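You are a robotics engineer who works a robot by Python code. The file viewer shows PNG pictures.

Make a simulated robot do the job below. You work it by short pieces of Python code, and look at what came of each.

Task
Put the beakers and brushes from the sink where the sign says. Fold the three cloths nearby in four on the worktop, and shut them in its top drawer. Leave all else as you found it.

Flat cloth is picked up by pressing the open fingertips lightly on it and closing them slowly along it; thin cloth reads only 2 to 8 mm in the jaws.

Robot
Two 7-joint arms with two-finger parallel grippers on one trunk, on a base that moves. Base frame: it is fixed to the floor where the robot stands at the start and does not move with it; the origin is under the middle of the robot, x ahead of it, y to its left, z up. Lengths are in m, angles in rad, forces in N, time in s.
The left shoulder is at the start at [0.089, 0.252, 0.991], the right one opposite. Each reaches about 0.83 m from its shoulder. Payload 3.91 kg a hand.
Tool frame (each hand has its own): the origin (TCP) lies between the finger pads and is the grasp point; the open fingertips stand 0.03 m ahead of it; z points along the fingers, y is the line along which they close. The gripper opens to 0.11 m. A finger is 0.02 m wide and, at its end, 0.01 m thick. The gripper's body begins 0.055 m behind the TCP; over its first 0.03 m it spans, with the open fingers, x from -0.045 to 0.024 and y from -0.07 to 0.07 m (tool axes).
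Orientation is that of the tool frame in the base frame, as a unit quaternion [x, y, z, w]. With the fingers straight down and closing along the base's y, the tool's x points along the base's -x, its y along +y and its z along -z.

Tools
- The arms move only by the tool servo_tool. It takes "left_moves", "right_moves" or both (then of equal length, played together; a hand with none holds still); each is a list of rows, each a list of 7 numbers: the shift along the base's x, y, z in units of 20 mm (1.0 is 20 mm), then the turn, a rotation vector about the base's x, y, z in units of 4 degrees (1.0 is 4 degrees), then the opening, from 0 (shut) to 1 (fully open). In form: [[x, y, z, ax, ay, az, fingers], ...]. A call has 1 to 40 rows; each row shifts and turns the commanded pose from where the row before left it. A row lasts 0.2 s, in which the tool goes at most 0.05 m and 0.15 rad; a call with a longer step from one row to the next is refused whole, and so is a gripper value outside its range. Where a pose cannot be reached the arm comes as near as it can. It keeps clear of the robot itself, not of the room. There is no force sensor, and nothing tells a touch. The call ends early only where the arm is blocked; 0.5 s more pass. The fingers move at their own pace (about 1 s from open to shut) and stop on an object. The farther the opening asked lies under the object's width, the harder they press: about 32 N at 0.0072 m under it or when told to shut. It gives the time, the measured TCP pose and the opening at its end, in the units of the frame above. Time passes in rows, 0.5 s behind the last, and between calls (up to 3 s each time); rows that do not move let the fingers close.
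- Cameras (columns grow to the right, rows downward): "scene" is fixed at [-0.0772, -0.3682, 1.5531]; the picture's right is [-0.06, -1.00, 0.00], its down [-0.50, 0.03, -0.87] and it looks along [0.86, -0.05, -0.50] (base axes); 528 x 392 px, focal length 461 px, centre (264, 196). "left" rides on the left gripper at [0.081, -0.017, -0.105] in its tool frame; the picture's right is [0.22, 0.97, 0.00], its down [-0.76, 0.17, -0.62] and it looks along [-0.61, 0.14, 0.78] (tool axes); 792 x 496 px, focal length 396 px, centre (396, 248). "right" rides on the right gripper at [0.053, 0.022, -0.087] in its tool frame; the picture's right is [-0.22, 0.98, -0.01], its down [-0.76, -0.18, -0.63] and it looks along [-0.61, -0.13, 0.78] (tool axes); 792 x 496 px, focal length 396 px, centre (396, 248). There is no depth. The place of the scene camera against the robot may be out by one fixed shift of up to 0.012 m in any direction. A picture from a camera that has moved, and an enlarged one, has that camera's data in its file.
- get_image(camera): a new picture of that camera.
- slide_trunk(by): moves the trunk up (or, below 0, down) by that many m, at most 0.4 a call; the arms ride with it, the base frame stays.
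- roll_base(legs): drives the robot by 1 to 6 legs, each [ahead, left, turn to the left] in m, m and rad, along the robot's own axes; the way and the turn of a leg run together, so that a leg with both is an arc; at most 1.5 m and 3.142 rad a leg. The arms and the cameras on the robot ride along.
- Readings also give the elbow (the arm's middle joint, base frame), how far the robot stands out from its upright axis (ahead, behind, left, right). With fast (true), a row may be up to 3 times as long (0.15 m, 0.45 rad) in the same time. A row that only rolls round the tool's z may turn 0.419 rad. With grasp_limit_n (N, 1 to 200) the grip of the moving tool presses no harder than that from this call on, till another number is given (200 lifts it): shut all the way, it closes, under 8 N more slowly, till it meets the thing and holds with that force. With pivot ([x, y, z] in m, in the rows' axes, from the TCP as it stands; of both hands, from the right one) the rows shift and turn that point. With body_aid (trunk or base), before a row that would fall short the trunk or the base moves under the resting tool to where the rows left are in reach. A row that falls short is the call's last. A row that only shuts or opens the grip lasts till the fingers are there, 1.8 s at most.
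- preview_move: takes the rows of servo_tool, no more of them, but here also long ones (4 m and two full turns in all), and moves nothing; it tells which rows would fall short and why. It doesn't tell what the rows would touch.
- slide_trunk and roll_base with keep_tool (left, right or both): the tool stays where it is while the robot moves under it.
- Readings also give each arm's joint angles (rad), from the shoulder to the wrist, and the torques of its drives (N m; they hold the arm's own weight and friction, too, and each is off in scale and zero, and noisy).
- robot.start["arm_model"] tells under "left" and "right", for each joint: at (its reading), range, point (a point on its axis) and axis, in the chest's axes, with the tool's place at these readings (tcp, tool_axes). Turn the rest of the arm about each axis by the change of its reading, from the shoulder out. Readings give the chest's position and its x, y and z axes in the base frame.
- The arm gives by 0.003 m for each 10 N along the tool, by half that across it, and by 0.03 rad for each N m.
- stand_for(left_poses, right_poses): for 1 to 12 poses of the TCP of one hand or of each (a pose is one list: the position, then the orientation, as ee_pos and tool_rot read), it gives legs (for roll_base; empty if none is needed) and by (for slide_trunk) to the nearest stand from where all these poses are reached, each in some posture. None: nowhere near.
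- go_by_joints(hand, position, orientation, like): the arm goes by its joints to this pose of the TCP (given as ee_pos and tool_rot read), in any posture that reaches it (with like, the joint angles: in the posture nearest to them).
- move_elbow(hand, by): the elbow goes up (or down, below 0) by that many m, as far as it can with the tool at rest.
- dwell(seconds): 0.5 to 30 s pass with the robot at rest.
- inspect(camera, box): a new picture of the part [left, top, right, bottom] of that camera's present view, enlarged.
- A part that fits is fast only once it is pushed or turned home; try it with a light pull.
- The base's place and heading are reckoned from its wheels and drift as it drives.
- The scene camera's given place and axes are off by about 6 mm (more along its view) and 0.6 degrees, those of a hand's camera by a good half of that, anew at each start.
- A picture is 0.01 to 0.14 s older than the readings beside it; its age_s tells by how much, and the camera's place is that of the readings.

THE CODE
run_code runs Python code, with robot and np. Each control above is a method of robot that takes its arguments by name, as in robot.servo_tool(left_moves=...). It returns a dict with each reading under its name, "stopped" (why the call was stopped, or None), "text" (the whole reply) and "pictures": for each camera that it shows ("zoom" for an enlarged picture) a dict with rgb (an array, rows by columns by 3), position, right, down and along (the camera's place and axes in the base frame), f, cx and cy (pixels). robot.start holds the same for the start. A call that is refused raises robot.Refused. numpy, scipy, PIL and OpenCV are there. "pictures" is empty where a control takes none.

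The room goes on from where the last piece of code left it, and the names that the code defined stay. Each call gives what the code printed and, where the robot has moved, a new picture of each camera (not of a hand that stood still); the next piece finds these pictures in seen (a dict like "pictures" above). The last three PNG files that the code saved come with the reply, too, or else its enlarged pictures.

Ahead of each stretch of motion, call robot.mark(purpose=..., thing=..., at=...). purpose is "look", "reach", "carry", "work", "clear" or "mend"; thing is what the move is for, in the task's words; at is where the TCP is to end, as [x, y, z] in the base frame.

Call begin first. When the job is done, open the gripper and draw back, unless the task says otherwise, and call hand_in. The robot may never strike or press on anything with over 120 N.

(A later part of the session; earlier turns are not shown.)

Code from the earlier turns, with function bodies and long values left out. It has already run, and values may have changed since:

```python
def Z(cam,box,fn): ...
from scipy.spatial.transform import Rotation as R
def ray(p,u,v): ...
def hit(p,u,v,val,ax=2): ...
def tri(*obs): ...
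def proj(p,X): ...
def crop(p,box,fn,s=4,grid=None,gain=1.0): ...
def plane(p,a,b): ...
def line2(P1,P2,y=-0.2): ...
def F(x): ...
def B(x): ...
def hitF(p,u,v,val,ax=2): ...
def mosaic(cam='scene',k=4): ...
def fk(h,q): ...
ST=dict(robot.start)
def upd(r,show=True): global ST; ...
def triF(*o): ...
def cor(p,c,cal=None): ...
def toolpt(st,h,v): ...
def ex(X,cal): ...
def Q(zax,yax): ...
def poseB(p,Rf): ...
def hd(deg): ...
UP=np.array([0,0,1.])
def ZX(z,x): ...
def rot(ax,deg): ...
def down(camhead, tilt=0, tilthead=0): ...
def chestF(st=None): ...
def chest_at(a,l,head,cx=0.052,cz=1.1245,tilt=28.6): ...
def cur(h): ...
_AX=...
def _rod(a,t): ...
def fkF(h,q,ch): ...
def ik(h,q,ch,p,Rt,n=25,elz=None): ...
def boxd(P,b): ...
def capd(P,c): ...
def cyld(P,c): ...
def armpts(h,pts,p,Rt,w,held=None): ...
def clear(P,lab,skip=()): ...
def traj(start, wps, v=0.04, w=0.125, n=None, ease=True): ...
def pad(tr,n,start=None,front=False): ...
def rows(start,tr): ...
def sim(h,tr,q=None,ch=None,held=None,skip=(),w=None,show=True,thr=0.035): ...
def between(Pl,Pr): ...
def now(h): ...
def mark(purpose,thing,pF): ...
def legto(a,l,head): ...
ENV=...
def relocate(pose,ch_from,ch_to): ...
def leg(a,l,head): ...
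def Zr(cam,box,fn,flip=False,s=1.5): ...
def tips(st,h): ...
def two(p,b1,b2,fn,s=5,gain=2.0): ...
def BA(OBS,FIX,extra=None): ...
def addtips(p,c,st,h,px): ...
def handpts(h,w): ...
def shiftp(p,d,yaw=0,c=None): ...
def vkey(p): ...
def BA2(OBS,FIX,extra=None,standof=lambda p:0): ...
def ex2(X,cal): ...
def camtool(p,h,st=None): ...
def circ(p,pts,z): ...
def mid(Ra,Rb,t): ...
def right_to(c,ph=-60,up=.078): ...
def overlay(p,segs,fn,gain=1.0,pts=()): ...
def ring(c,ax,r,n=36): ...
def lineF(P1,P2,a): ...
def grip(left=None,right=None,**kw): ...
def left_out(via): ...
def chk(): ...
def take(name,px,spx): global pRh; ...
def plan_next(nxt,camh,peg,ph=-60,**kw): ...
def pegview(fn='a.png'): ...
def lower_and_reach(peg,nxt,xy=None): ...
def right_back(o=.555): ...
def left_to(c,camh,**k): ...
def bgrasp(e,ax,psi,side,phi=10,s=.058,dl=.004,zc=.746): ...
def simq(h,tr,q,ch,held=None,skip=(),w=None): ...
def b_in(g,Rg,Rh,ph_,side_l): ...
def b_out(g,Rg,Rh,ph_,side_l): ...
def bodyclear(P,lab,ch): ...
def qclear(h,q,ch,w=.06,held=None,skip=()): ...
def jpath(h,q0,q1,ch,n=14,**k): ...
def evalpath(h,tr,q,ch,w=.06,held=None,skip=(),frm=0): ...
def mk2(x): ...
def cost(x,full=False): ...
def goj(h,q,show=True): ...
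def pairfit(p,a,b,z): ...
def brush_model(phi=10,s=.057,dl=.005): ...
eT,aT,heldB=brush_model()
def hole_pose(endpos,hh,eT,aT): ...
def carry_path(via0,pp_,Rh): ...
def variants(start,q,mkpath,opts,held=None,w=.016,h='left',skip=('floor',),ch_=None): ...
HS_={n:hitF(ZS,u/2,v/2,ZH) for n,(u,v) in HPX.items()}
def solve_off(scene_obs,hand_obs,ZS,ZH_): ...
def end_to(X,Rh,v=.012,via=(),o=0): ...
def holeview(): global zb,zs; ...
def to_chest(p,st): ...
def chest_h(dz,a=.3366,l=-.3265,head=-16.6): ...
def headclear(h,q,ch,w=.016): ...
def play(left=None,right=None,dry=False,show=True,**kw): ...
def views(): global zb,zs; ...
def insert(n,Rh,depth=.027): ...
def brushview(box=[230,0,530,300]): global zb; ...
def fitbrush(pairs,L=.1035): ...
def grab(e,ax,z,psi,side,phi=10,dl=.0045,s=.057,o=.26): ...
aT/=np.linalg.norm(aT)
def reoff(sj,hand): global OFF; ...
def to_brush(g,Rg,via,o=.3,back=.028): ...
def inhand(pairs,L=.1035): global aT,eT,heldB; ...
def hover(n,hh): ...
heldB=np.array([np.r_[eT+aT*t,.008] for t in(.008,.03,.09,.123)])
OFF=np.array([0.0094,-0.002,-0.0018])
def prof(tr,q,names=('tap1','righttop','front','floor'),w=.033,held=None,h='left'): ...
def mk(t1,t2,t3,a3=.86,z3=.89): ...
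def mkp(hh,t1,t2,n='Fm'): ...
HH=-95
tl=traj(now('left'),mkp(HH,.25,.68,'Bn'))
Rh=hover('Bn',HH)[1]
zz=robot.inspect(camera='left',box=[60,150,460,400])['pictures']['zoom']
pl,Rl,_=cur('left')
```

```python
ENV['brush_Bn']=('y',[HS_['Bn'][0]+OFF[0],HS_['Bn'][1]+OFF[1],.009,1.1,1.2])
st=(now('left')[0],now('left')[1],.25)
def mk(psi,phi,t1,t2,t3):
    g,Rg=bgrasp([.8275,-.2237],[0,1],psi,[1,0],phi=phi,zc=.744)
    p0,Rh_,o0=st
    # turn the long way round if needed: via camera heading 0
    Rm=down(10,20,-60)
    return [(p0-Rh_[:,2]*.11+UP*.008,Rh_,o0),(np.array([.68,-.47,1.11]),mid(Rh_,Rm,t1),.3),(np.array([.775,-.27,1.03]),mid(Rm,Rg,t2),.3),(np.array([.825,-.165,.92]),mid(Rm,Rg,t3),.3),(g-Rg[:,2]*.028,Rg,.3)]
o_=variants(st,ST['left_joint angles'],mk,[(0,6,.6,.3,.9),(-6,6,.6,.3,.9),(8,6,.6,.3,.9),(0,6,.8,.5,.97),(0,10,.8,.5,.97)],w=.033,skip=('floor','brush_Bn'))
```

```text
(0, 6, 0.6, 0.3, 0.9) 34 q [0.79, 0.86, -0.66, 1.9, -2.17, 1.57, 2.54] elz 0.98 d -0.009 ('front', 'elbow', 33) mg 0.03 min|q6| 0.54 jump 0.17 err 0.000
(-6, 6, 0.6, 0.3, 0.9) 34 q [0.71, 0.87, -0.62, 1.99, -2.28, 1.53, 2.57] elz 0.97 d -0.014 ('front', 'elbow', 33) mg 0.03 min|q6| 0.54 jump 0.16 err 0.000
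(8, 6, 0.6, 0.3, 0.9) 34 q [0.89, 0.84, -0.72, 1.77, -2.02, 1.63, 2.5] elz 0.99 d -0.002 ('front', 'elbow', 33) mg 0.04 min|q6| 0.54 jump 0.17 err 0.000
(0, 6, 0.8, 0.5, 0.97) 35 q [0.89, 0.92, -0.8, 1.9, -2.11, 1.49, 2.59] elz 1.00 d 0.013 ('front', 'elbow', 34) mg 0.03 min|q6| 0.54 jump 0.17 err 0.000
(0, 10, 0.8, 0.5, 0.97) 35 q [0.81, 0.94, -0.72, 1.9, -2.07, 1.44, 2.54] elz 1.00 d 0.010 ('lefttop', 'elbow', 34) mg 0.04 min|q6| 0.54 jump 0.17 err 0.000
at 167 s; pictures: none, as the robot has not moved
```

```python
def mk(psi,phi,h1,tl1,h2,h3,a2=.775,l2=-.27):
    g,Rg=bgrasp([.8275,-.2237],[0,1],psi,[1,0],phi=phi,zc=.744)
    p0,Rh_,o0=st
    return [(p0-Rh_[:,2]*.11+UP*.008,Rh_,o0),(np.array([.70,-.47,1.10]),down(h1,tl1,-80),.3),(np.array([a2,l2,1.02]),down(h2,12,-80),.3),(np.array([.825,-.16,.91]),rot(UP,np.radians(h3-90))@Rg if False else R.from_rotvec(UP*np.radians(h3-90)).as_matrix()@Rg,.3),(g-Rg[:,2]*.028,Rg,.3)]
o_=variants(st,ST['left_joint angles'],mk,[(6,6,-30,40,40,85),(6,6,-10,35,60,90),(6,6,10,35,70,90),(6,6,-50,40,20,80),(12,6,-10,35,60,90),(6,6,-10,25,60,90),(6,6,-10,50,60,90)],w=.033,skip=('floor','brush_Bn'))
for o in o_: print(o[1]['qs'].min(0).round(2),o[1]['qs'].max(0).round(2))
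print(_AX['left'][3].round(2).tolist())
```

```text
(6, 6, -30, 40, 40, 85) 35 q [0.93, 0.89, -0.8, 1.8, -2.01, 1.56, 2.54] elz 1.00 d 0.011 ('front', 'elbow', 34) mg 0.10 min|q6| 0.54 jump 0.17 err 0.000
(6, 6, -10, 35, 60, 90) 36 q [0.89, 0.86, -0.73, 1.8, -2.04, 1.6, 2.52] elz 0.99 d 0.001 ('front', 'elbow', 35) mg 0.04 min|q6| 0.54 jump 0.17 err 0.000
(6, 6, 10, 35, 70, 90) 36 q [0.9, 0.87, -0.75, 1.8, -2.03, 1.59, 2.53] elz 0.99 d 0.003 ('front', 'elbow', 35) mg 0.03 min|q6| 0.54 jump 0.17 err 0.000
(6, 6, -50, 40, 20, 80) 36 q [1.14, 0.98, -1.1, 1.8, -1.9, 1.4, 2.6] elz 1.04 d 0.027 ('block', 'hand', 1) mg 0.15 min|q6| 0.54 jump 0.16 err 0.000
(12, 6, -10, 35, 60, 90) 36 q [0.94, 0.82, -0.74, 1.7, -1.96, 1.66, 2.47] elz 0.99 d -0.000 ('front', 'elbow', 35) mg 0.04 min|q6| 0.54 jump 0.17 err 0.000
(6, 6, -10, 25, 60, 90) 37 q [0.89, 0.86, -0.75, 1.8, -2.04, 1.59, 2.52] elz 0.99 d 0.003 ('front', 'elbow', 36) mg 0.04 min|q6| 0.54 jump 0.16 err 0.000
(6, 6, -10, 50, 60, 90) 36 q [0.89, 0.86, -0.73, 1.8, -2.04, 1.6, 2.52] elz 0.99 d 0.001 ('front', 'elbow', 35) mg 0.04 min|q6| 0.54 jump 0.17 err 0.000
[ 0.93 -0.25 -1.31  1.59 -2.71  0.54  0.67] [ 1.57  0.95 -0.71  2.26 -1.75  1.91  2.59]
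[ 0.89 -0.25 -1.31  1.59 -2.71  0.54  0.67] [ 1.54  0.92 -0.63  2.24 -1.79  1.97  2.68]
[ 0.9  -0.25 -1.31  1.59 -2.71  0.54  0.67] [ 1.54  0.93 -0.64  2.24 -1.79  1.98  2.75]
[ 1.14 -0.25 -1.31  1.59 -2.71  0.54  0.67] [ 1.68  1.05 -0.99  2.25 -1.66  1.74  2.6 ]
[ 0.94 -0.25 -1.31  1.59 -2.71  0.54  0.67] [ 1.54  0.89 -0.63  2.25 -1.74  1.97  2.68]
[ 0.89 -0.25 -1.31  1.59 -2.71  0.54  0.67] [ 1.61  0.93 -0.64  2.22 -1.79  1.97  2.68]
[ 0.89 -0.25 -1.31  1.59 -2.71  0.54  0.67] [ 1.54  0.92 -0.63  2.33 -1.79  1.97  2.68]
[[-1.15, 2.97], [-0.4, 2.57], [-2.57, 2.57], [0.03, 2.51], [-2.86, 2.86], [-2.01, 2.01], [-3.0, 3.0]]
at 167 s; pictures: none, as the robot has not moved
```

```python
mark('clear','brush',now('left')[0]); grip(.25)
st=now('left')
tl=traj(st,mk(6,6,-50,40,20,80))
sim('left',tl,w=.033,skip=('floor',))
if 'every' in play(tl,dry=True):
    mark('reach','brush',tl[-1][0]); r=play(tl); brushview()
```

```text
t 167.6 stopped None
left F [ 0.5902 -0.7736  1.1383] z [-0.09 -0.99 -0.06] y [-1.    0.09 -0.  ] open 0.0277 q [1.55, -0.3, -1.32, 1.49, -2.71, 0.49, 0.66] elb [ 0.69 -0.3   1.07]
right F [ 0.259  -0.5967  0.5303] z [-0.13  0.08 -0.99] y [-0.91  0.38  0.15] open 0.0611 q [-0.47, 0.21, -0.09, 1.71, 0.16, -0.99, -1.36] elb [ 0.08 -0.58  0.94]
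base F [ 0.3366 -0.3265] -16.6 chest [ 0.3664 -0.3329  1.1888] tilt 22.0 out [0.42, 0.28, 0.32, 0.39] [-0.44, 0.074]
 miss left [ 0.1  0.1 -0.3] 0.23
left 36 rows err 0.0000 q [1.14, 0.97, -1.1, 1.8, -1.9, 1.41, 2.6] elb [0.68 0.11 1.04] margin j5 0.15 {'block': (0.02, 'hand', 0), 'brush_Bm': (0.017, 'hand', 0), 'brush_Bn': (0.017, 'hand', 0)}
preview 36 every row is in reach
t 175.4 stopped None
left F [ 0.8326 -0.1602  0.7973] z [-0.11 -0.1  -0.99] y [ 0.99  0.   -0.11] open 0.0325 q [1.14, 0.98, -1.12, 1.8, -1.9, 1.4, 2.61] elb [0.68 0.11 1.04]
right F [ 0.259  -0.5967  0.5304] z [-0.13  0.08 -0.99] y [-0.91  0.38  0.15] open 0.0611 q [-0.47, 0.21, -0.09, 1.71, 0.16, -0.99, -1.36] elb [ 0.08 -0.58  0.94]
base F [ 0.3366 -0.3265] -16.6 chest [ 0.3662 -0.3326  1.1896] tilt 21.9 out [0.5, 0.28, 0.59, 0.39] [-0.44, 0.074]
 miss left [-0.6 -0.1 -0.1] 0.29
at 175 s; pictures: scene, left, a.png
```

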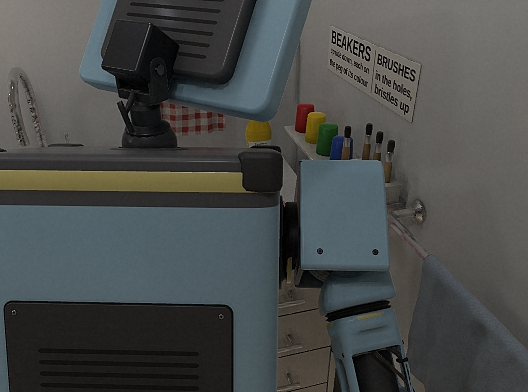

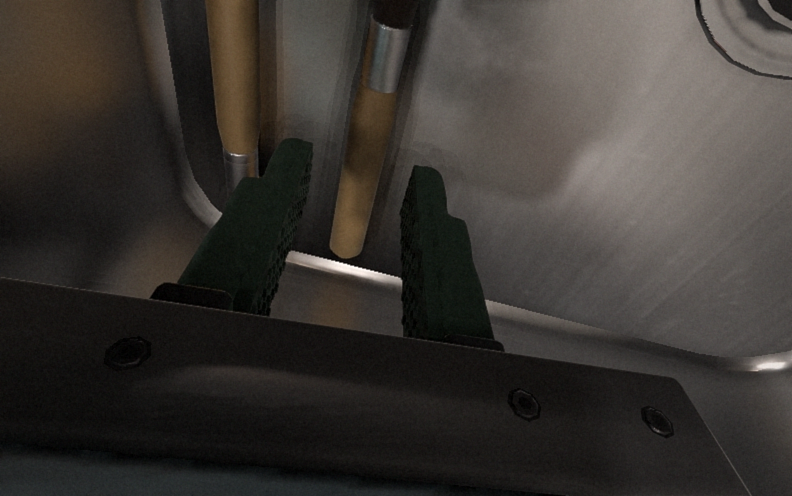

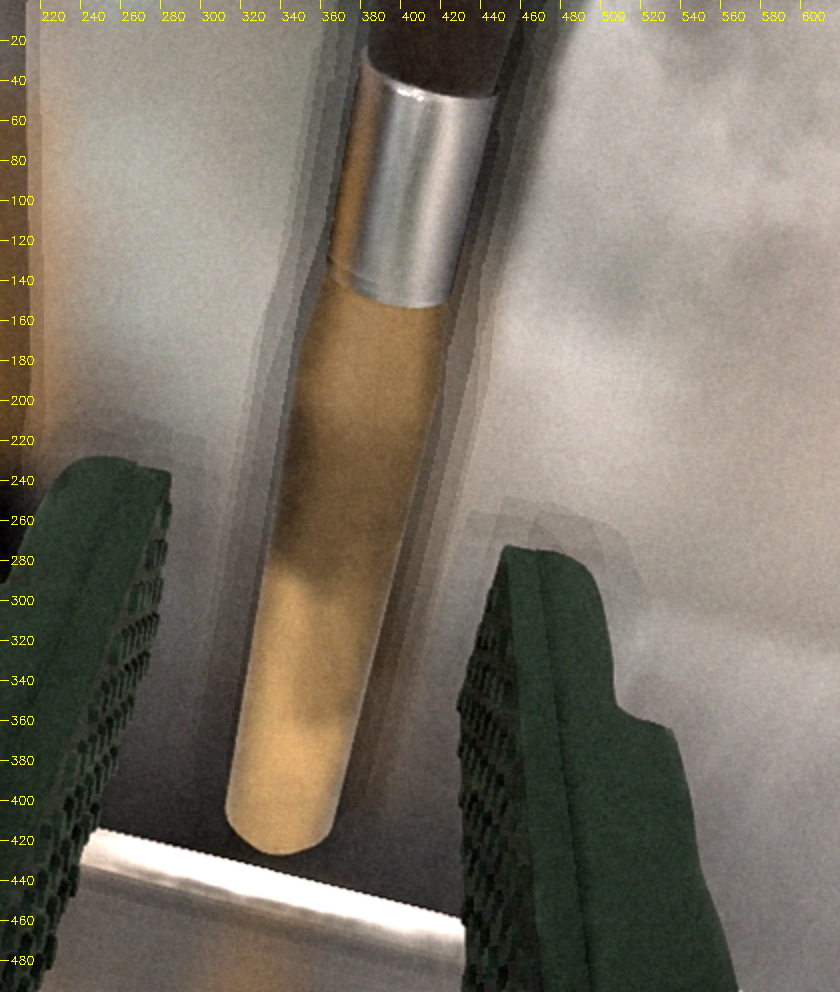

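```python
e,ax,z=fitbrush([((380.5,29),(448,44)),((363.5,130),(424,146)),((312.5,404),(366,413))])
z6=robot.inspect(camera='left',box=[100,0,420,240])['pictures']['zoom'];crop(z6,(100,0,520,496),'b.png',2,20,1.8)
PL=cor(seen['left'],'left')
print([hitF(PL,u,v,.737).round(3) for u,v in[(160,0),(188,170),(290,252),(400,278),(720,357)]])
```

```text
z 0.7406 end [ 0.8281 -0.2271  0.7406] ax [0.003 1.    0.   ] dia [0.0133, 0.0133, 0.0162] ferrule 0.0201
[array([ 0.751, -0.134,  0.737]), array([ 0.751, -0.203,  0.737]), array([ 0.8  , -0.241,  0.737]), array([ 0.86 , -0.24 ,  0.737]), array([ 1.05 , -0.241,  0.737])]
at 175 s; pictures: b.png
```

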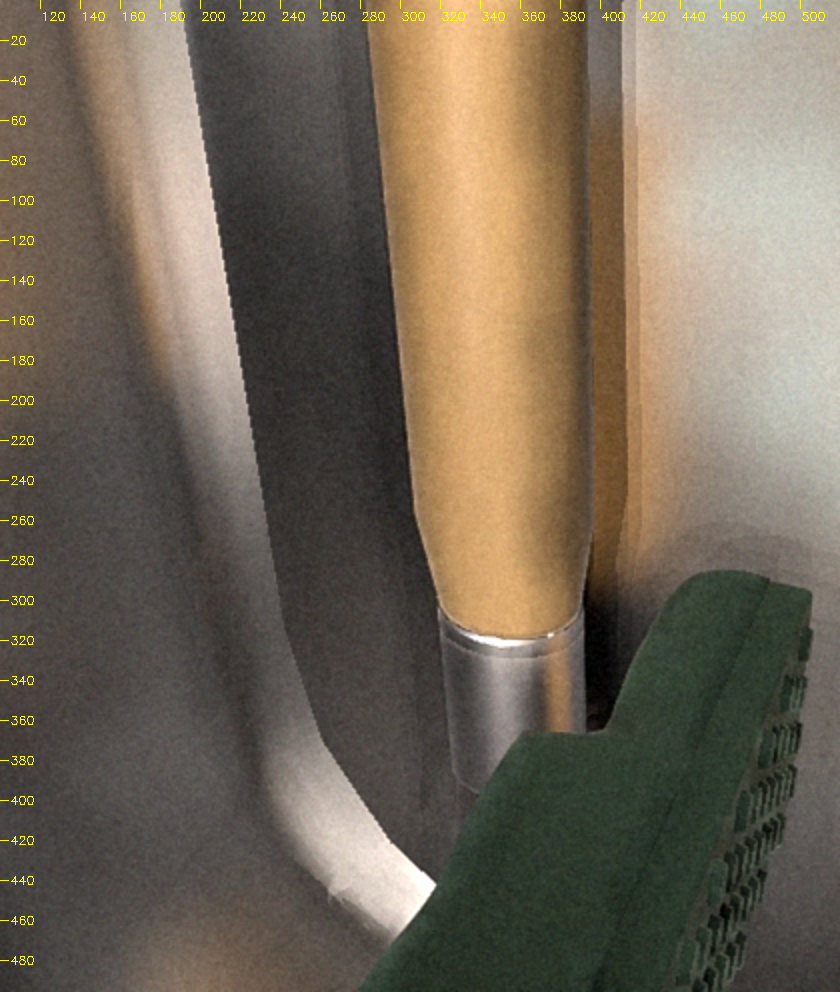

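```python
Z6=cor(z6,'left')
for zz_ in(.7406,.744):
    print([pairfit(Z6,a,b,zz_) for a,b in[((319,303),(391,301)),((306.5,250),(396,250)),((285,10),(394,10))]])
e5,ax5,z5=e,ax,z
mark('reach','brush',bgrasp(e,ax,6,[1,0],phi=6,s=.057,dl=.0045,zc=z)[0])
r=grab(e,ax,z+.0015,6,[1,0],phi=6,dl=.0035,s=.057)
```

```text
[(array([ 0.7773, -0.181 ,  0.7406]), np.float64(0.013566429328915107)), (array([ 0.7771, -0.1696,  0.7406]), np.float64(0.016021107190008)), (array([ 0.7772, -0.1283,  0.7406]), np.float64(0.016139115408043705))]
[(array([ 0.7787, -0.1786,  0.744 ]), np.float64(0.013238771187278151)), (array([ 0.7786, -0.1675,  0.744 ]), np.float64(0.01563416335375066)), (array([ 0.7787, -0.1272,  0.744 ]), np.float64(0.01574932142216468))]
left 6 rows err 0.0001 q [1.11, 0.93, -1.14, 1.75, -1.94, 1.35, 2.59] elb [0.68 0.1  1.03] margin j7 0.40 {'front': (0.025, 'fore', 3), 'floor': (-0.002, 'hand', 3)}
t 177.3 stopped None
left F [ 0.8325 -0.1678  0.7701] z [-0.09 -0.1  -0.99] y [ 1.   -0.   -0.09] open 0.0147 q [1.11, 0.93, -1.13, 1.75, -1.95, 1.35, 2.59] elb [0.68 0.1  1.03]
right F [ 0.2589 -0.5967  0.5302] z [-0.13  0.08 -0.99] y [-0.91  0.38  0.15] open 0.0611 q [-0.47, 0.21, -0.09, 1.71, 0.16, -0.99, -1.36] elb [ 0.08 -0.58  0.94]
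base F [ 0.3366 -0.3265] -16.6 chest [ 0.366  -0.3326  1.1896] tilt 21.9 out [0.5, 0.28, 0.58, 0.39] [-0.44, 0.074]
 miss left [ 1.5 -0.5  1.8] 0.55
[11.25, 4.49, 4.34, 3.99, 0.41, -0.23, -0.32]
at 177 s; pictures: scene, left, a.png
```

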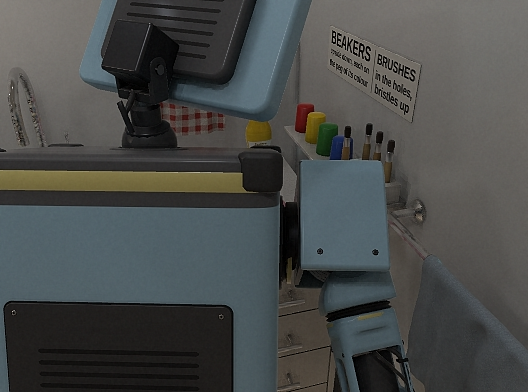

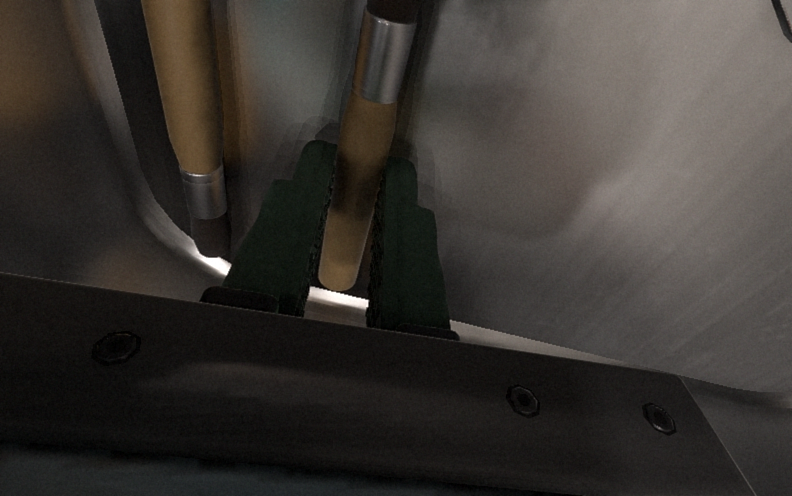

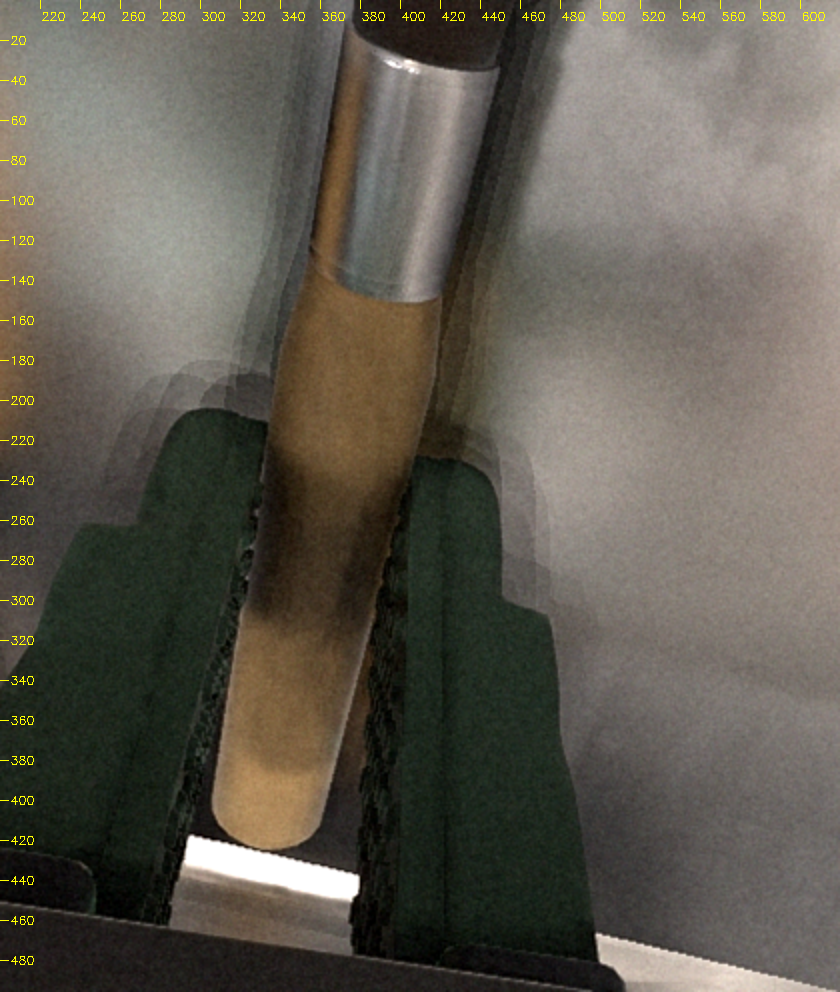

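```python
inhand([((372.5,15),(450,31)),((354.5,124),(422,142)),((306,398),(361,408))])
Rz=lambda d:R.from_rotvec(UP*np.radians(d)).as_matrix()
def mkp(hh,h1,tl1,h2,h3,n='Fm'):
    ph_,Rh=hover(n,hh);p0,Rg,_=now('left')
    return [(p0-Rg[:,2]*.025+[0,.004,0],Rg,0),(np.array([.835,-.145,.90]),Rz(h3-90)@Rg,0),(np.array([.785,-.25,1.025]),down(h2,12,-80),0),(np.array([.70,-.47,1.125]),down(h1,tl1,-80),0),(ph_-Rh[:,2]*.06+UP*.005,Rh,0),(ph_,Rh,0)]
o_=variants(now('left'),ST['left_joint angles'],mkp,[(-93,-50,45,20,80),(-93,-60,45,5,70),(-93,-40,45,30,80),(-90,-50,45,20,80)],held=heldB)
```

```text
z 0.7405 end [ 0.8297 -0.2274  0.7405] ax [0.015 1.    0.   ] dia [0.0137, 0.0137, 0.0165] ferrule 0.02
eT [-0.0561  0.0002  0.0358] aT [ 0.994  0.012 -0.106] depth in pads 0.0002
(-93, -50, 45, 20, 80) 34 q [1.62, -0.11, -1.21, 1.72, -2.52, 0.65, 0.59] elz 1.09 d 0.015 ('block', 'hand', 33) mg 0.24 min|q6| 0.65 jump 0.13 err 0.000
(-93, -60, 45, 5, 70) 34 q [1.59, -0.13, -1.18, 1.72, -2.51, 0.67, 0.54] elz 1.08 d 0.015 ('block', 'hand', 33) mg 0.24 min|q6| 0.67 jump 0.13 err 0.000
(-93, -40, 45, 30, 80) 34 q [1.66, -0.1, -1.24, 1.72, -2.53, 0.62, 0.65] elz 1.10 d 0.015 ('block', 'hand', 33) mg 0.23 min|q6| 0.62 jump 0.13 err 0.000
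(-90, -50, 45, 20, 80) 34 q [1.63, -0.12, -1.23, 1.74, -2.63, 0.7, 0.7] elz 1.09 d 0.015 ('block', 'hand', 33) mg 0.24 min|q6| 0.70 jump 0.14 err 0.000
at 177 s; pictures: none, as the robot has not moved
```

```python
eT[2]-=.002;OFF=np.array([.0092,-.003,-.003])
HH=-92
tl=traj(now('left'),mkp(HH,-50,45,20,80)); Rh=hover('Fm',HH)[1]
sim('left',tl,held=heldB,w=.016,skip=('floor',))
if 'every' in play(tl,dry=True):
    mark('carry','brush',tl[-1][0]); r=play(tl); views()
```

```text
left 34 rows err 0.0000 q [1.63, -0.12, -1.21, 1.72, -2.55, 0.66, 0.63] elb [ 0.74 -0.25  1.09] margin j4 0.24 {'block': (0.016, 'hand', 33), 'brush_Ff': (0.022, 'hand', 33)}
preview 34 every row is in reach
t 184.4 stopped None
left F [ 0.6334 -0.7088  1.1836] z [-0.02 -0.99 -0.11] y [-1.    0.02 -0.  ] open 0.0147 q [1.64, -0.12, -1.23, 1.74, -2.59, 0.68, 0.67] elb [ 0.74 -0.25  1.09]
right F [ 0.259  -0.5967  0.5303] z [-0.13  0.08 -0.99] y [-0.91  0.38  0.15] open 0.0611 q [-0.47, 0.21, -0.09, 1.71, 0.16, -0.99, -1.36] elb [ 0.08 -0.58  0.94]
base F [ 0.3366 -0.3265] -16.6 chest [ 0.3665 -0.3329  1.1889] tilt 22.0 out [0.44, 0.28, 0.31, 0.39] [-0.44, 0.074]
 miss left [-1.3 -0.4 -1.8] 0.95
scene pred [[206.5, 514.0], [237.8, 193.6]] hand pred {'Bf': [-103.0, 36.5], 'Bm': [217.4, 82.3], 'Bn': [519.6, 126.4], 'Ff': [-196.3, 311.3], 'Fm': [184.8, 354.1], 'Fn': [540.7, 395.9]} [199.2 355.7]
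end rel. holes {'Fm': [-0.8, 15.7, 18.1]}
at 184 s; pictures: scene, left, a.png, c.png
```

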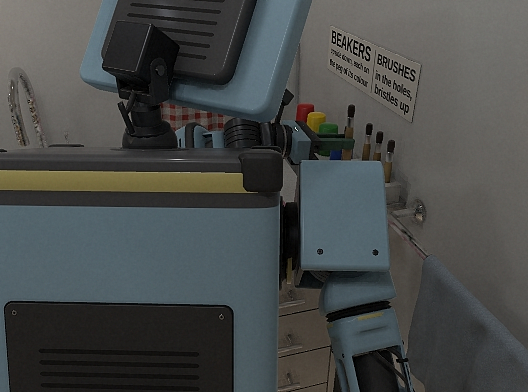

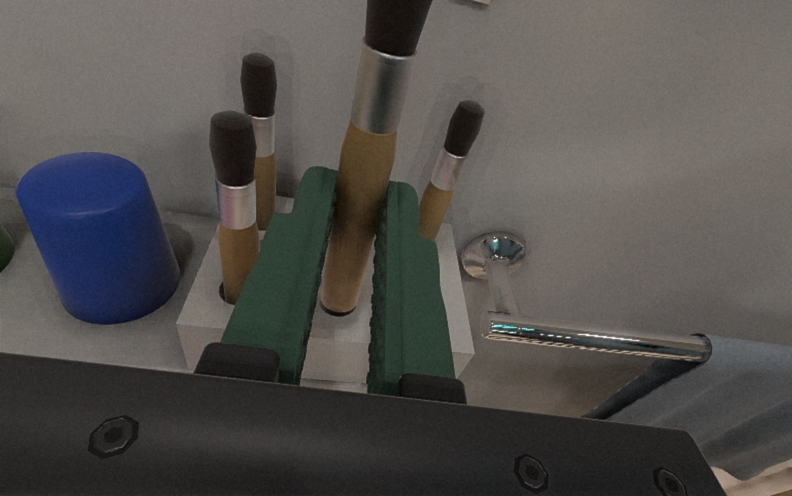

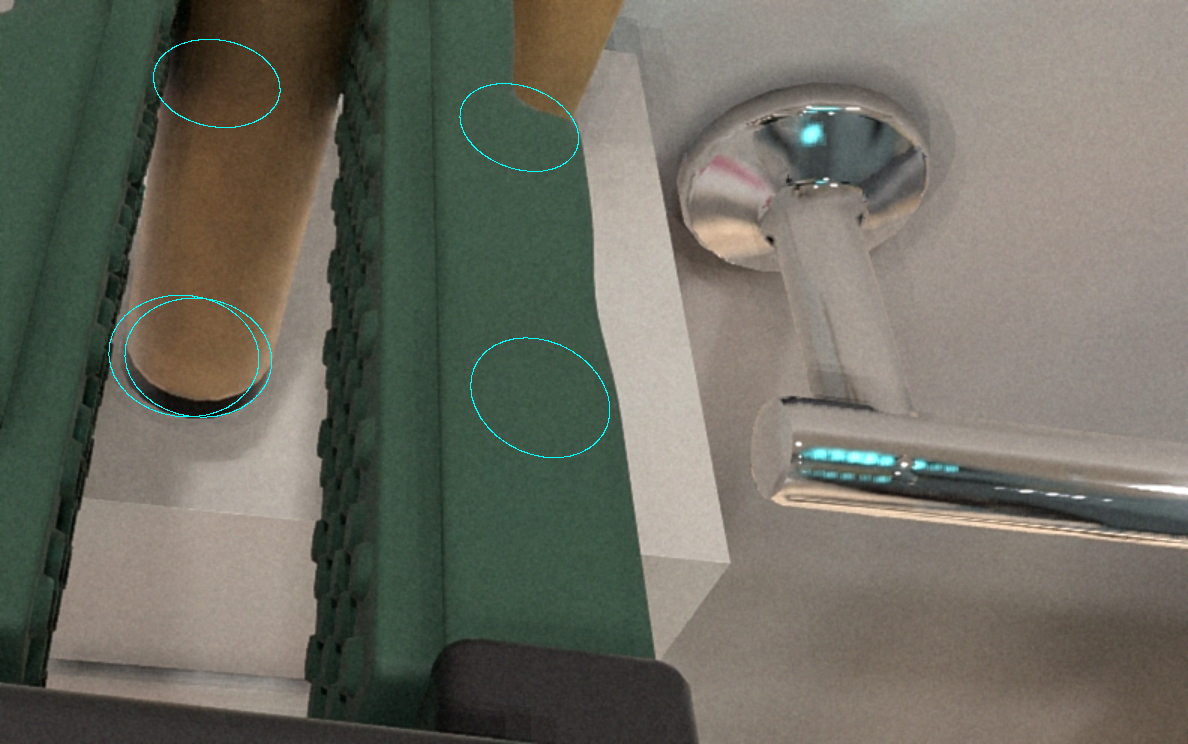

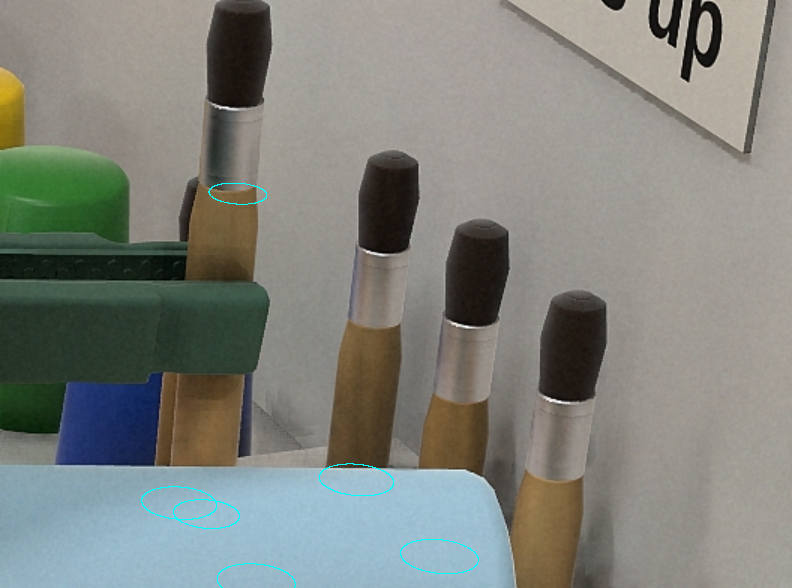

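```python
reoff([(.0865,(228,185))],{'Fm':(192,355),'CB':(637,54)})
views()
zz=robot.inspect(camera='left',box=[190,250,390,375])['pictures']['zoom'];pl,Rl,_=cur('left')
overlay(cor(zz,'left'),sum([ring(HS_[n]+OFF,UP,.0094) for n in HS_],[]),'b.png',1.8)
```

```text
OFF [ 0.0092 -0.003  -0.003 ] -> [ 0.0084 -0.0052 -0.0052] [ 0.2 -0.2 -0.1 -0.5  0.3  0.   0.4 -0.3 -0.3]
scene pred [[197.7, 505.5], [228.7, 184.4]] hand pred {'Bf': [-93.5, 38.6], 'Bm': [222.3, 83.7], 'Bn': [520.4, 127.2], 'Ff': [-183.4, 309.2], 'Fm': [191.1, 351.4], 'Fn': [541.2, 392.7]} [199.2 355.7]
end rel. holes {'Fm': [-0.0, 17.9, 20.3]}
at 184 s; pictures: a.png, c.png, b.png
```

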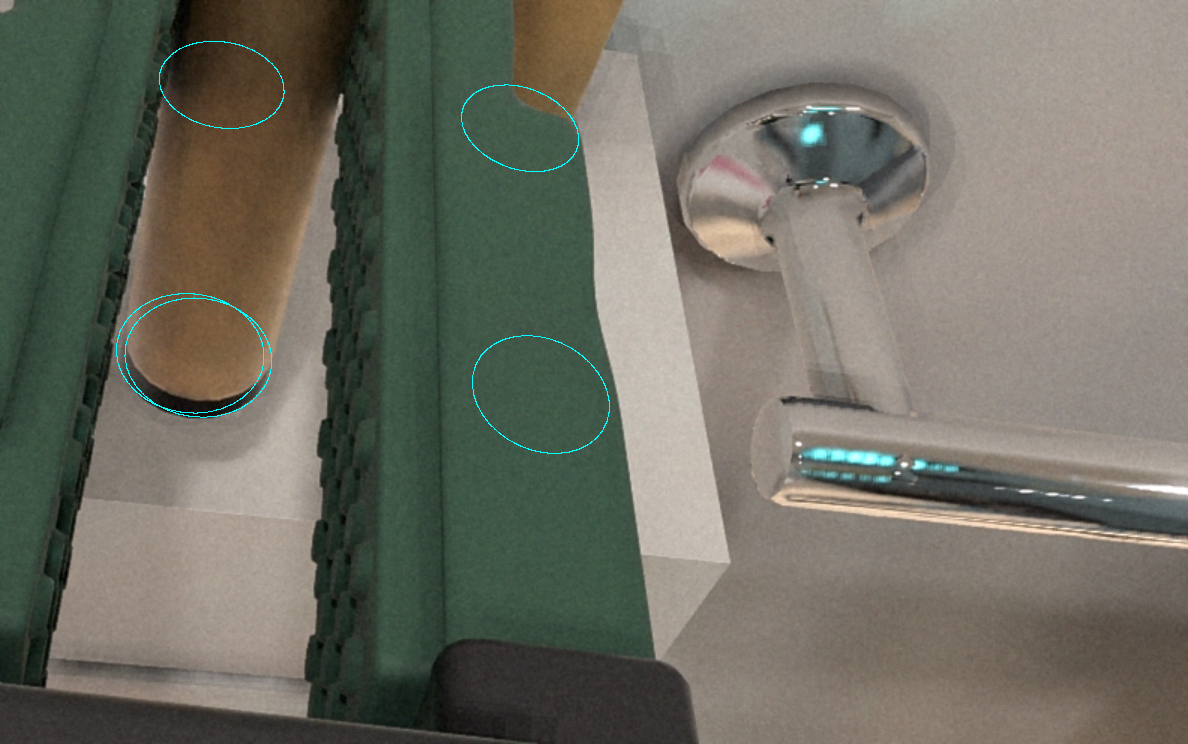

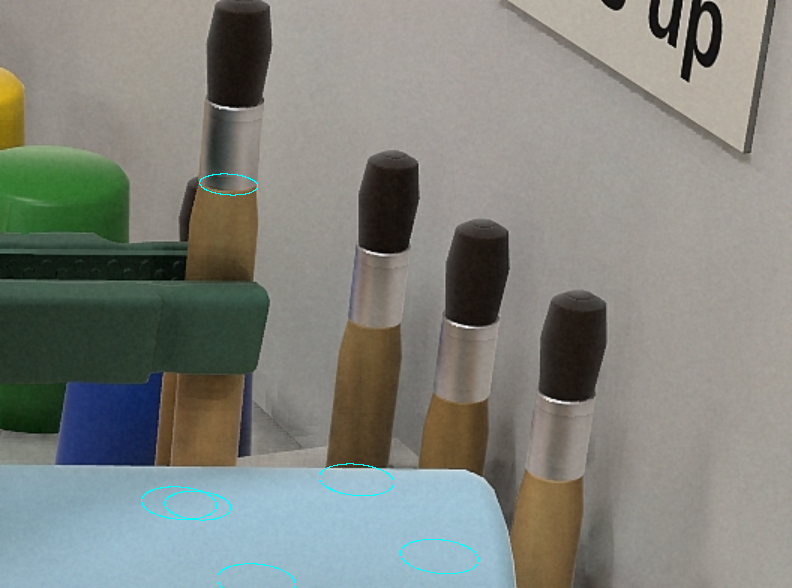

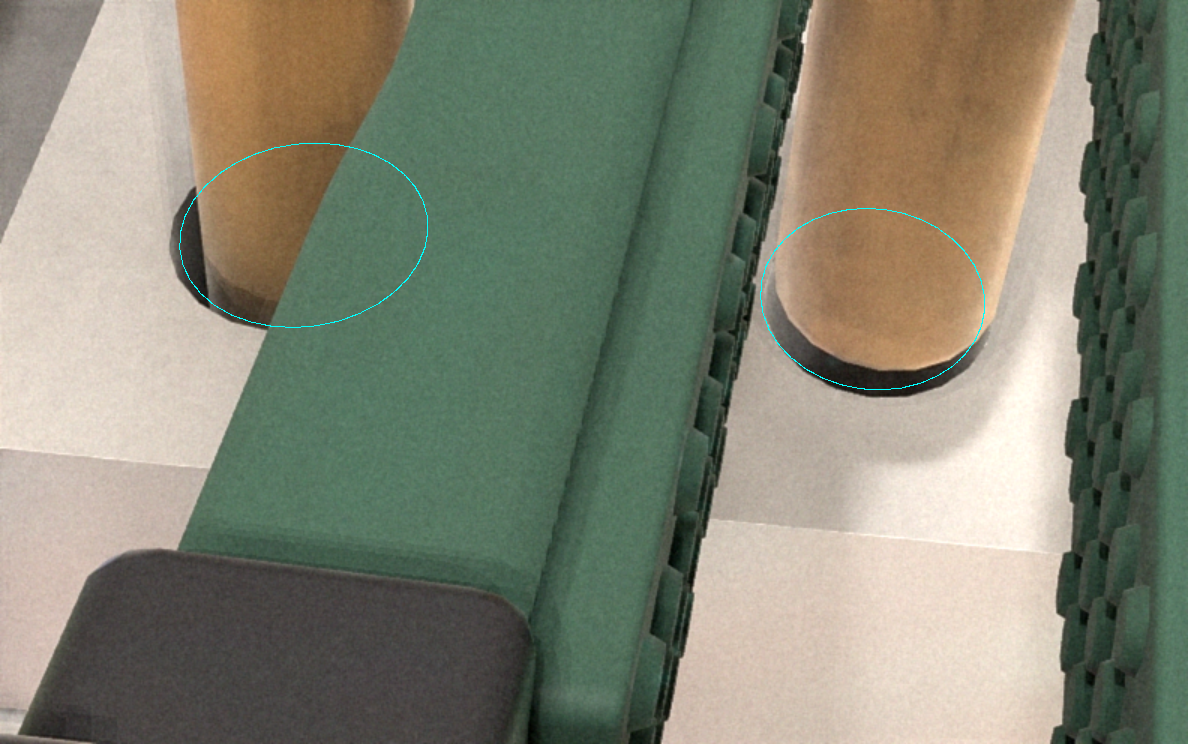

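```python
OFF=OFF+[-.0005,.0009,0.0002]
r=insert('Fm',Rh)
```

```text
left 10 rows err 0.0001 q [1.55, -0.14, -1.28, 1.66, -2.65, 0.58, 0.64] elb [ 0.73 -0.26  1.06] margin j5 0.21 {'block': (0.013, 'hand', 9), 'brush_Ff': (0.02, 'hand', 1)}
preview 10 every row is in reach
t 186.7 stopped None
left F [ 0.6337 -0.7251  1.1367] z [-0.04 -0.99 -0.11] y [-1.    0.04 -0.  ] open 0.0147 q [1.55, -0.14, -1.28, 1.66, -2.63, 0.58, 0.62] elb [ 0.72 -0.26  1.06]
right F [ 0.259  -0.5967  0.5303] z [-0.13  0.08 -0.99] y [-0.91  0.38  0.15] open 0.0611 q [-0.47, 0.21, -0.09, 1.71, 0.16, -0.99, -1.36] elb [ 0.08 -0.58  0.94]
base F [ 0.3366 -0.3265] -16.6 chest [ 0.3665 -0.3329  1.1889] tilt 22.0 out [0.44, 0.28, 0.31, 0.39] [-0.44, 0.074]
 miss left [0.2 0.6 0.3] 0.27
[15.68, -4.58, 7.46, 4.2, -0.19, -1.24, -0.33]
at 187 s; pictures: scene, left
```

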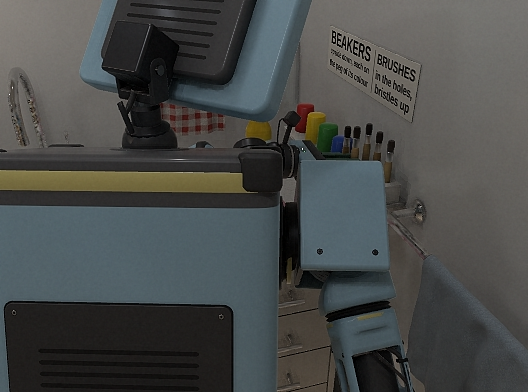

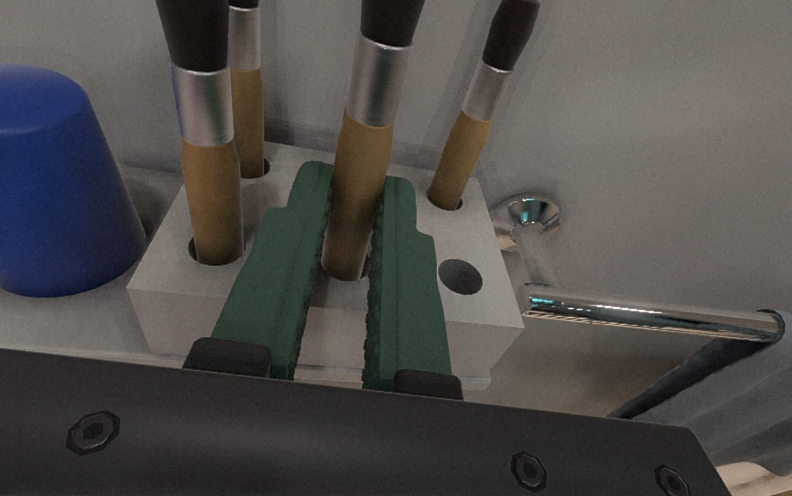

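```python
ENV['brush_Fm']=('y',[HS_['Fm'][0]+OFF[0],HS_['Fm'][1]+OFF[1],.009,1.1,1.2])
p0,R0,_=cur('left');q=np.array(ST['left_joint angles']);pts=fkF('left',q,chestF())[2]
P,lab=armpts('left',pts,p0,R0,.03,None)
for x,l_ in zip(P,lab):
    if l_ not in('upper','fore','elbow'):print(l_,(R0.T@(x[:3]-p0)).round(3),round(x[3],3),end=' | ')
print();print({k:ENV[k] for k in('front','righttop','lefttop','backtop','floor')})
st=(now('left')[0],now('left')[1],.25)
def mk(psi,phi,s,t1,t2):
    g,Rg=bgrasp([.7775,-.095],[0,-1],psi,[1,0],phi=phi,zc=.742,s=s)
    p0,Rh_,o0=st
    return [(p0-Rh_[:,2]*.07+UP*.006,Rh_,o0),(np.array([.70,-.47,1.11]),mid(Rh_,Rg,t1),.3),(np.array([.79,-.22,1.02]),mid(Rh_,Rg,t2),.3),(g-Rg[:,2]*.13,Rg,.3),(g-Rg[:,2]*.028,Rg,.3)]
o_=variants(st,ST['left_joint angles'],mk,[(14,-8,.052,.3,.85),(16,-10,.055,.3,.85),(16,-10,.055,.15,.75),(16,-10,.055,.45,.95),(18,-6,.05,.3,.85)],w=.033,skip=('floor','brush_Fm','brush_Ff','block'))
prof(o_[1][2][12:],evalpath('left',o_[1][2][:12],ST['left_joint angles'],chestF())['q'])
```

```text
hand [-0.01   0.015  0.03 ] 0.0 | hand [-0.01   0.025  0.027] 0.0 | hand [-0.01   0.03   0.005] 0.0 | hand [-0.01  0.03 -0.02] 0.0 | hand [-0.01   0.015  0.   ] 0.0 | hand [0.01  0.015 0.03 ] 0.0 | hand [0.01  0.025 0.027] 0.0 | hand [0.01  0.03  0.005] 0.0 | hand [ 0.01  0.03 -0.02] 0.0 | hand [ 0.01   0.015 -0.   ] 0.0 | hand [-0.012  0.031 -0.043] 0.0 | hand [-0.012  0.031 -0.07 ] 0.0 | hand [ 0.012  0.031 -0.043] 0.0 | hand [ 0.012  0.031 -0.07 ] 0.0 | hand [-0.01  -0.015  0.03 ] 0.0 | hand [-0.01  -0.025  0.027] 0.0 | hand [-0.01  -0.03   0.005] 0.0 | hand [-0.01 -0.03 -0.02] 0.0 | hand [-0.01  -0.015  0.   ] 0.0 | hand [ 0.01  -0.015  0.03 ] 0.0 | hand [ 0.01  -0.025  0.027] 0.0 | hand [ 0.01  -0.03   0.005] 0.0 | hand [ 0.01 -0.03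 -0.02] 0.0 | hand [ 0.01  -0.015 -0.   ] 0.0 | hand [-0.012 -0.031 -0.043] 0.0 | hand [-0.012 -0.031 -0.07 ] 0.0 | hand [ 0.012 -0.031 -0.043] 0.0 | hand [ 0.012 -0.031 -0.07 ] 0.0 | hand [-0.025 -0.056 -0.055] 0.0 | hand [-0.025 -0.056 -0.085] 0.0 | hand [-0.025 -0.056 -0.11 ] 0.0 | hand [-0.025 -0.028 -0.055] 0.0 | hand [-0.025 -0.028 -0.085] 0.0 | hand [-0.025 -0.028 -0.11 ] 0.0 | hand [-0.025 -0.    -0.055] 0.0 | hand [-0.025 -0.    -0.085] 0.0 | hand [-0.025 -0.    -0.11 ] 0.0 | hand [-0.025  0.028 -0.055] 0.0 | hand [-0.025  0.028 -0.085] 0.0 | hand [-0.025  0.028 -0.11 ] 0.0 | hand [-0.025  0.056 -0.055] 0.0 | hand [-0.025  0.056 -0.085] 0.0 | hand [-0.025  0.056 -0.11 ] 0.0 | hand [-0.    -0.056 -0.055] 0.0 | hand [-0.    -0.056 -0.085] 0.0 | hand [-0.    -0.056 -0.11 ] 0.0 | hand [-0.    -0.028 -0.055] 0.0 | hand [-0.    -0.028 -0.085] 0.0 | hand [-0.    -0.028 -0.11 ] 0.0 | hand [-0.    -0.    -0.055] 0.0 | hand [-0.     0.    -0.085] 0.0 | hand [-0.    0.   -0.11] 0.0 | hand [-0.     0.028 -0.055] 0.0 | hand [-0.     0.028 -0.085] 0.0 | hand [-0.     0.028 -0.11 ] 0.0 | hand [-0.     0.056 -0.055] 0.0 | hand [-0.     0.056 -0.085] 0.0 | hand [ 0.     0.056 -0.11 ] 0.0 | hand [ 0.025 -0.056 -0.055] 0.0 | hand [ 0.025 -0.056 -0.085] 0.0 | hand [ 0.025 -0.056 -0.11 ] 0.0 | hand [ 0.025 -0.028 -0.055] 0.0 | hand [ 0.025 -0.028 -0.085] 0.0 | hand [ 0.025 -0.028 -0.11 ] 0.0 | hand [ 0.025  0.    -0.055] 0.0 | hand [ 0.025  0.    -0.085] 0.0 | hand [ 0.025 -0.    -0.11 ] 0.0 | hand [ 0.025  0.028 -0.055] 0.0 | hand [ 0.025  0.028 -0.085] 0.0 | hand [ 0.025  0.028 -0.11 ] 0.0 | hand [ 0.025  0.056 -0.055] 0.0 | hand [ 0.025  0.056 -0.085] 0.0 | hand [ 0.025  0.056 -0.11 ] 0.0 | hand [-0.045 -0.018 -0.058] 0.0 | hand [-0.045 -0.018 -0.1  ] 0.0 | hand [-0.045  0.018 -0.058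] 0.0 | hand [-0.045  0.018 -0.1  ] 0.0 | hand [ 0.087 -0.018 -0.113] 0.019 | hand [ 0.057 -0.017 -0.13 ] 0.012 | hand [ 0.     0.    -0.135] 0.038 | hand [ 0.   -0.   -0.16] 0.038 | hand [ 0.   -0.   -0.19] 0.046 | 
{'front': ('b', [0.6, 0.73, -0.765, 0.25, 0, 0.912]), 'righttop': ('b', [0.6, 1.23, -0.765, -0.258, 0, 0.914]), 'lefttop': ('b', [0.6, 1.23, 0.133, 0.25, 0, 0.914]), 'backtop': ('b', [1.09, 1.23, -0.765, 0.25, 0, 0.914]), 'floor': ('b', [0.6, 1.2, -0.3, 0.2, 0, 0.738])}
(14, -8, 0.052, 0.3, 0.85) 23 q [1.52, 1.1, -1.67, 1.86, -1.61, 1.17, -0.54] elz 1.10 d 0.018 ('front', 'hand', 22) mg 0.23 min|q6| 0.62 jump 0.19 err 0.000
(16, -10, 0.055, 0.3, 0.85) 23 q [1.51, 1.1, -1.65, 1.82, -1.55, 1.16, -0.59] elz 1.10 d 0.022 ('front', 'hand', 22) mg 0.23 min|q6| 0.62 jump 0.20 err 0.000
(16, -10, 0.055, 0.15, 0.75) 23 q [1.59, 1.09, -1.75, 1.82, -1.52, 1.12, -0.59] elz 1.11 d 0.022 ('front', 'hand', 22) mg 0.20 min|q6| 0.51 jump 0.25 err 0.000
(16, -10, 0.055, 0.45, 0.95) 23 q [1.48, 1.1, -1.62, 1.82, -1.56, 1.17, -0.59] elz 1.10 d 0.022 ('front', 'hand', 22) mg 0.23 min|q6| 0.62 jump 0.21 err 0.000
(18, -6, 0.05, 0.3, 0.85) 23 q [1.53, 1.06, -1.66, 1.79, -1.55, 1.24, -0.58] elz 1.10 d 0.025 ('righttop', 'hand', 22) mg 0.23 min|q6| 0.62 jump 0.21 err 0.000
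0 [ 0.768 -0.283  1.053] [ 1.86  1.04 -1.36  2.13 -1.23  1.22 -0.21] wr [ 0.81 -0.19  1.21] {}
1 [ 0.78  -0.25   1.038] [ 1.86  1.08 -1.38  2.09 -1.22  1.32 -0.28] wr [ 0.82 -0.17  1.2 ] {}
2 [ 0.791 -0.218  1.019] [ 1.84  1.12 -1.41  2.06 -1.23  1.39 -0.35] wr [ 0.84 -0.15  1.19] {}
3 [ 0.8   -0.189  0.996] [ 1.82  1.15 -1.44  2.02 -1.26  1.43 -0.42] wr [ 0.85 -0.13  1.17] {'tap1': (0.052, 'fore')}
4 [ 0.808 -0.163  0.969] [ 1.79  1.18 -1.47  1.98 -1.3   1.44 -0.49] wr [ 0.86 -0.12  1.15] {'tap1': (0.044, 'fore'), 'front': (0.058, 'hand')}
5 [ 0.815 -0.14   0.939] [ 1.74  1.19 -1.51  1.93 -1.35  1.44 -0.55] wr [ 0.87 -0.1   1.12] {'tap1': (0.033, 'hand'), 'front': (0.052, 'hand')}
6 [ 0.819 -0.125  0.905] [ 1.69  1.19 -1.55  1.89 -1.4   1.4  -0.61] wr [ 0.87 -0.09  1.08] {'tap1': (0.033, 'hand'), 'front': (0.056, 'hand')}
7 [ 0.818 -0.123  0.867] [ 1.63  1.17 -1.58  1.85 -1.44  1.33 -0.63] wr [ 0.87 -0.09  1.05] {'tap1': (0.053, 'fore'), 'front': (0.051, 'hand')}
8 [ 0.807 -0.128  0.83 ] [ 1.57  1.14 -1.61  1.84 -1.49  1.25 -0.63] wr [ 0.86 -0.1   1.01] {'righttop': (0.052, 'hand'), 'front': (0.037, 'hand'), 'floor': (0.058, 'hand')}
9 [ 0.797 -0.136  0.805] [ 1.53  1.11 -1.64  1.83 -1.53  1.19 -0.6 ] wr [ 0.85 -0.1   0.98] {'righttop': (0.037, 'hand'), 'front': (0.027, 'hand'), 'floor': (0.032, 'hand')}
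10 [ 0.792 -0.141  0.793] [ 1.51  1.1  -1.65  1.82 -1.55  1.16 -0.59] wr [ 0.84 -0.11  0.97] {'righttop': (0.032, 'hand'), 'front': (0.022, 'hand'), 'floor': (0.021, 'hand')}
at 187 s; pictures: none, as the robot has not moved
```

```python
mark('clear','brush',now('left')[0]); grip(.24)
st=now('left')
tl=traj(st,mk(15,-8,.053,.35,.9))
sim('left',tl,w=.033,skip=('floor',))
if 'every' in play(tl,dry=True):
    mark('reach','brush',tl[-1][0]); r=play(tl); brushview()
```

```text
t 187.3 stopped None
left F [ 0.6336 -0.7251  1.1368] z [-0.04 -0.99 -0.11] y [-1.    0.04 -0.  ] open 0.0267 q [1.55, -0.14, -1.28, 1.66, -2.63, 0.58, 0.62] elb [ 0.72 -0.26  1.06]
right F [ 0.259  -0.5967  0.5303] z [-0.13  0.08 -0.99] y [-0.91  0.38  0.15] open 0.0611 q [-0.47, 0.21, -0.09, 1.71, 0.16, -0.99, -1.36] elb [ 0.08 -0.58  0.94]
base F [ 0.3366 -0.3265] -16.6 chest [ 0.3666 -0.3328  1.1889] tilt 22.0 out [0.44, 0.28, 0.31, 0.39] [-0.44, 0.074]
 miss left [-0.1  0.   0.1] 0.0
left 23 rows err 0.0000 q [1.51, 1.09, -1.65, 1.84, -1.59, 1.18, -0.55] elb [0.69 0.13 1.1 ] margin j5 0.23 {'front': (0.02, 'hand', 22), 'righttop': (0.028, 'hand', 22), 'block': (0.019, 'hand', 0), 'brush_Ff': (0.018, 'hand', 0), 'brush_Fm': (0.015, 'hand', 0)}
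preview 23 every row is in reach
t 192.4 stopped None
left F [ 0.7914 -0.141   0.7934] z [-0.26 -0.14 -0.96] y [-0.97  0.    0.26] open 0.0326 q [1.51, 1.09, -1.64, 1.84, -1.6, 1.19, -0.55] elb [0.69 0.13 1.1 ]
right F [ 0.2591 -0.5968  0.5303] z [-0.13  0.08 -0.99] y [-0.91  0.38  0.15] open 0.0611 q [-0.47, 0.21, -0.09, 1.71, 0.16, -0.99, -1.36] elb [ 0.08 -0.58  0.94]
base F [ 0.3366 -0.3265] -16.6 chest [ 0.3668 -0.3329  1.1885] tilt 22.1 out [0.48, 0.28, 0.6, 0.39] [-0.44, 0.074]
 miss left [ 0.  -0.5 -0.3] 0.26
at 192 s; pictures: scene, left, a.png
```

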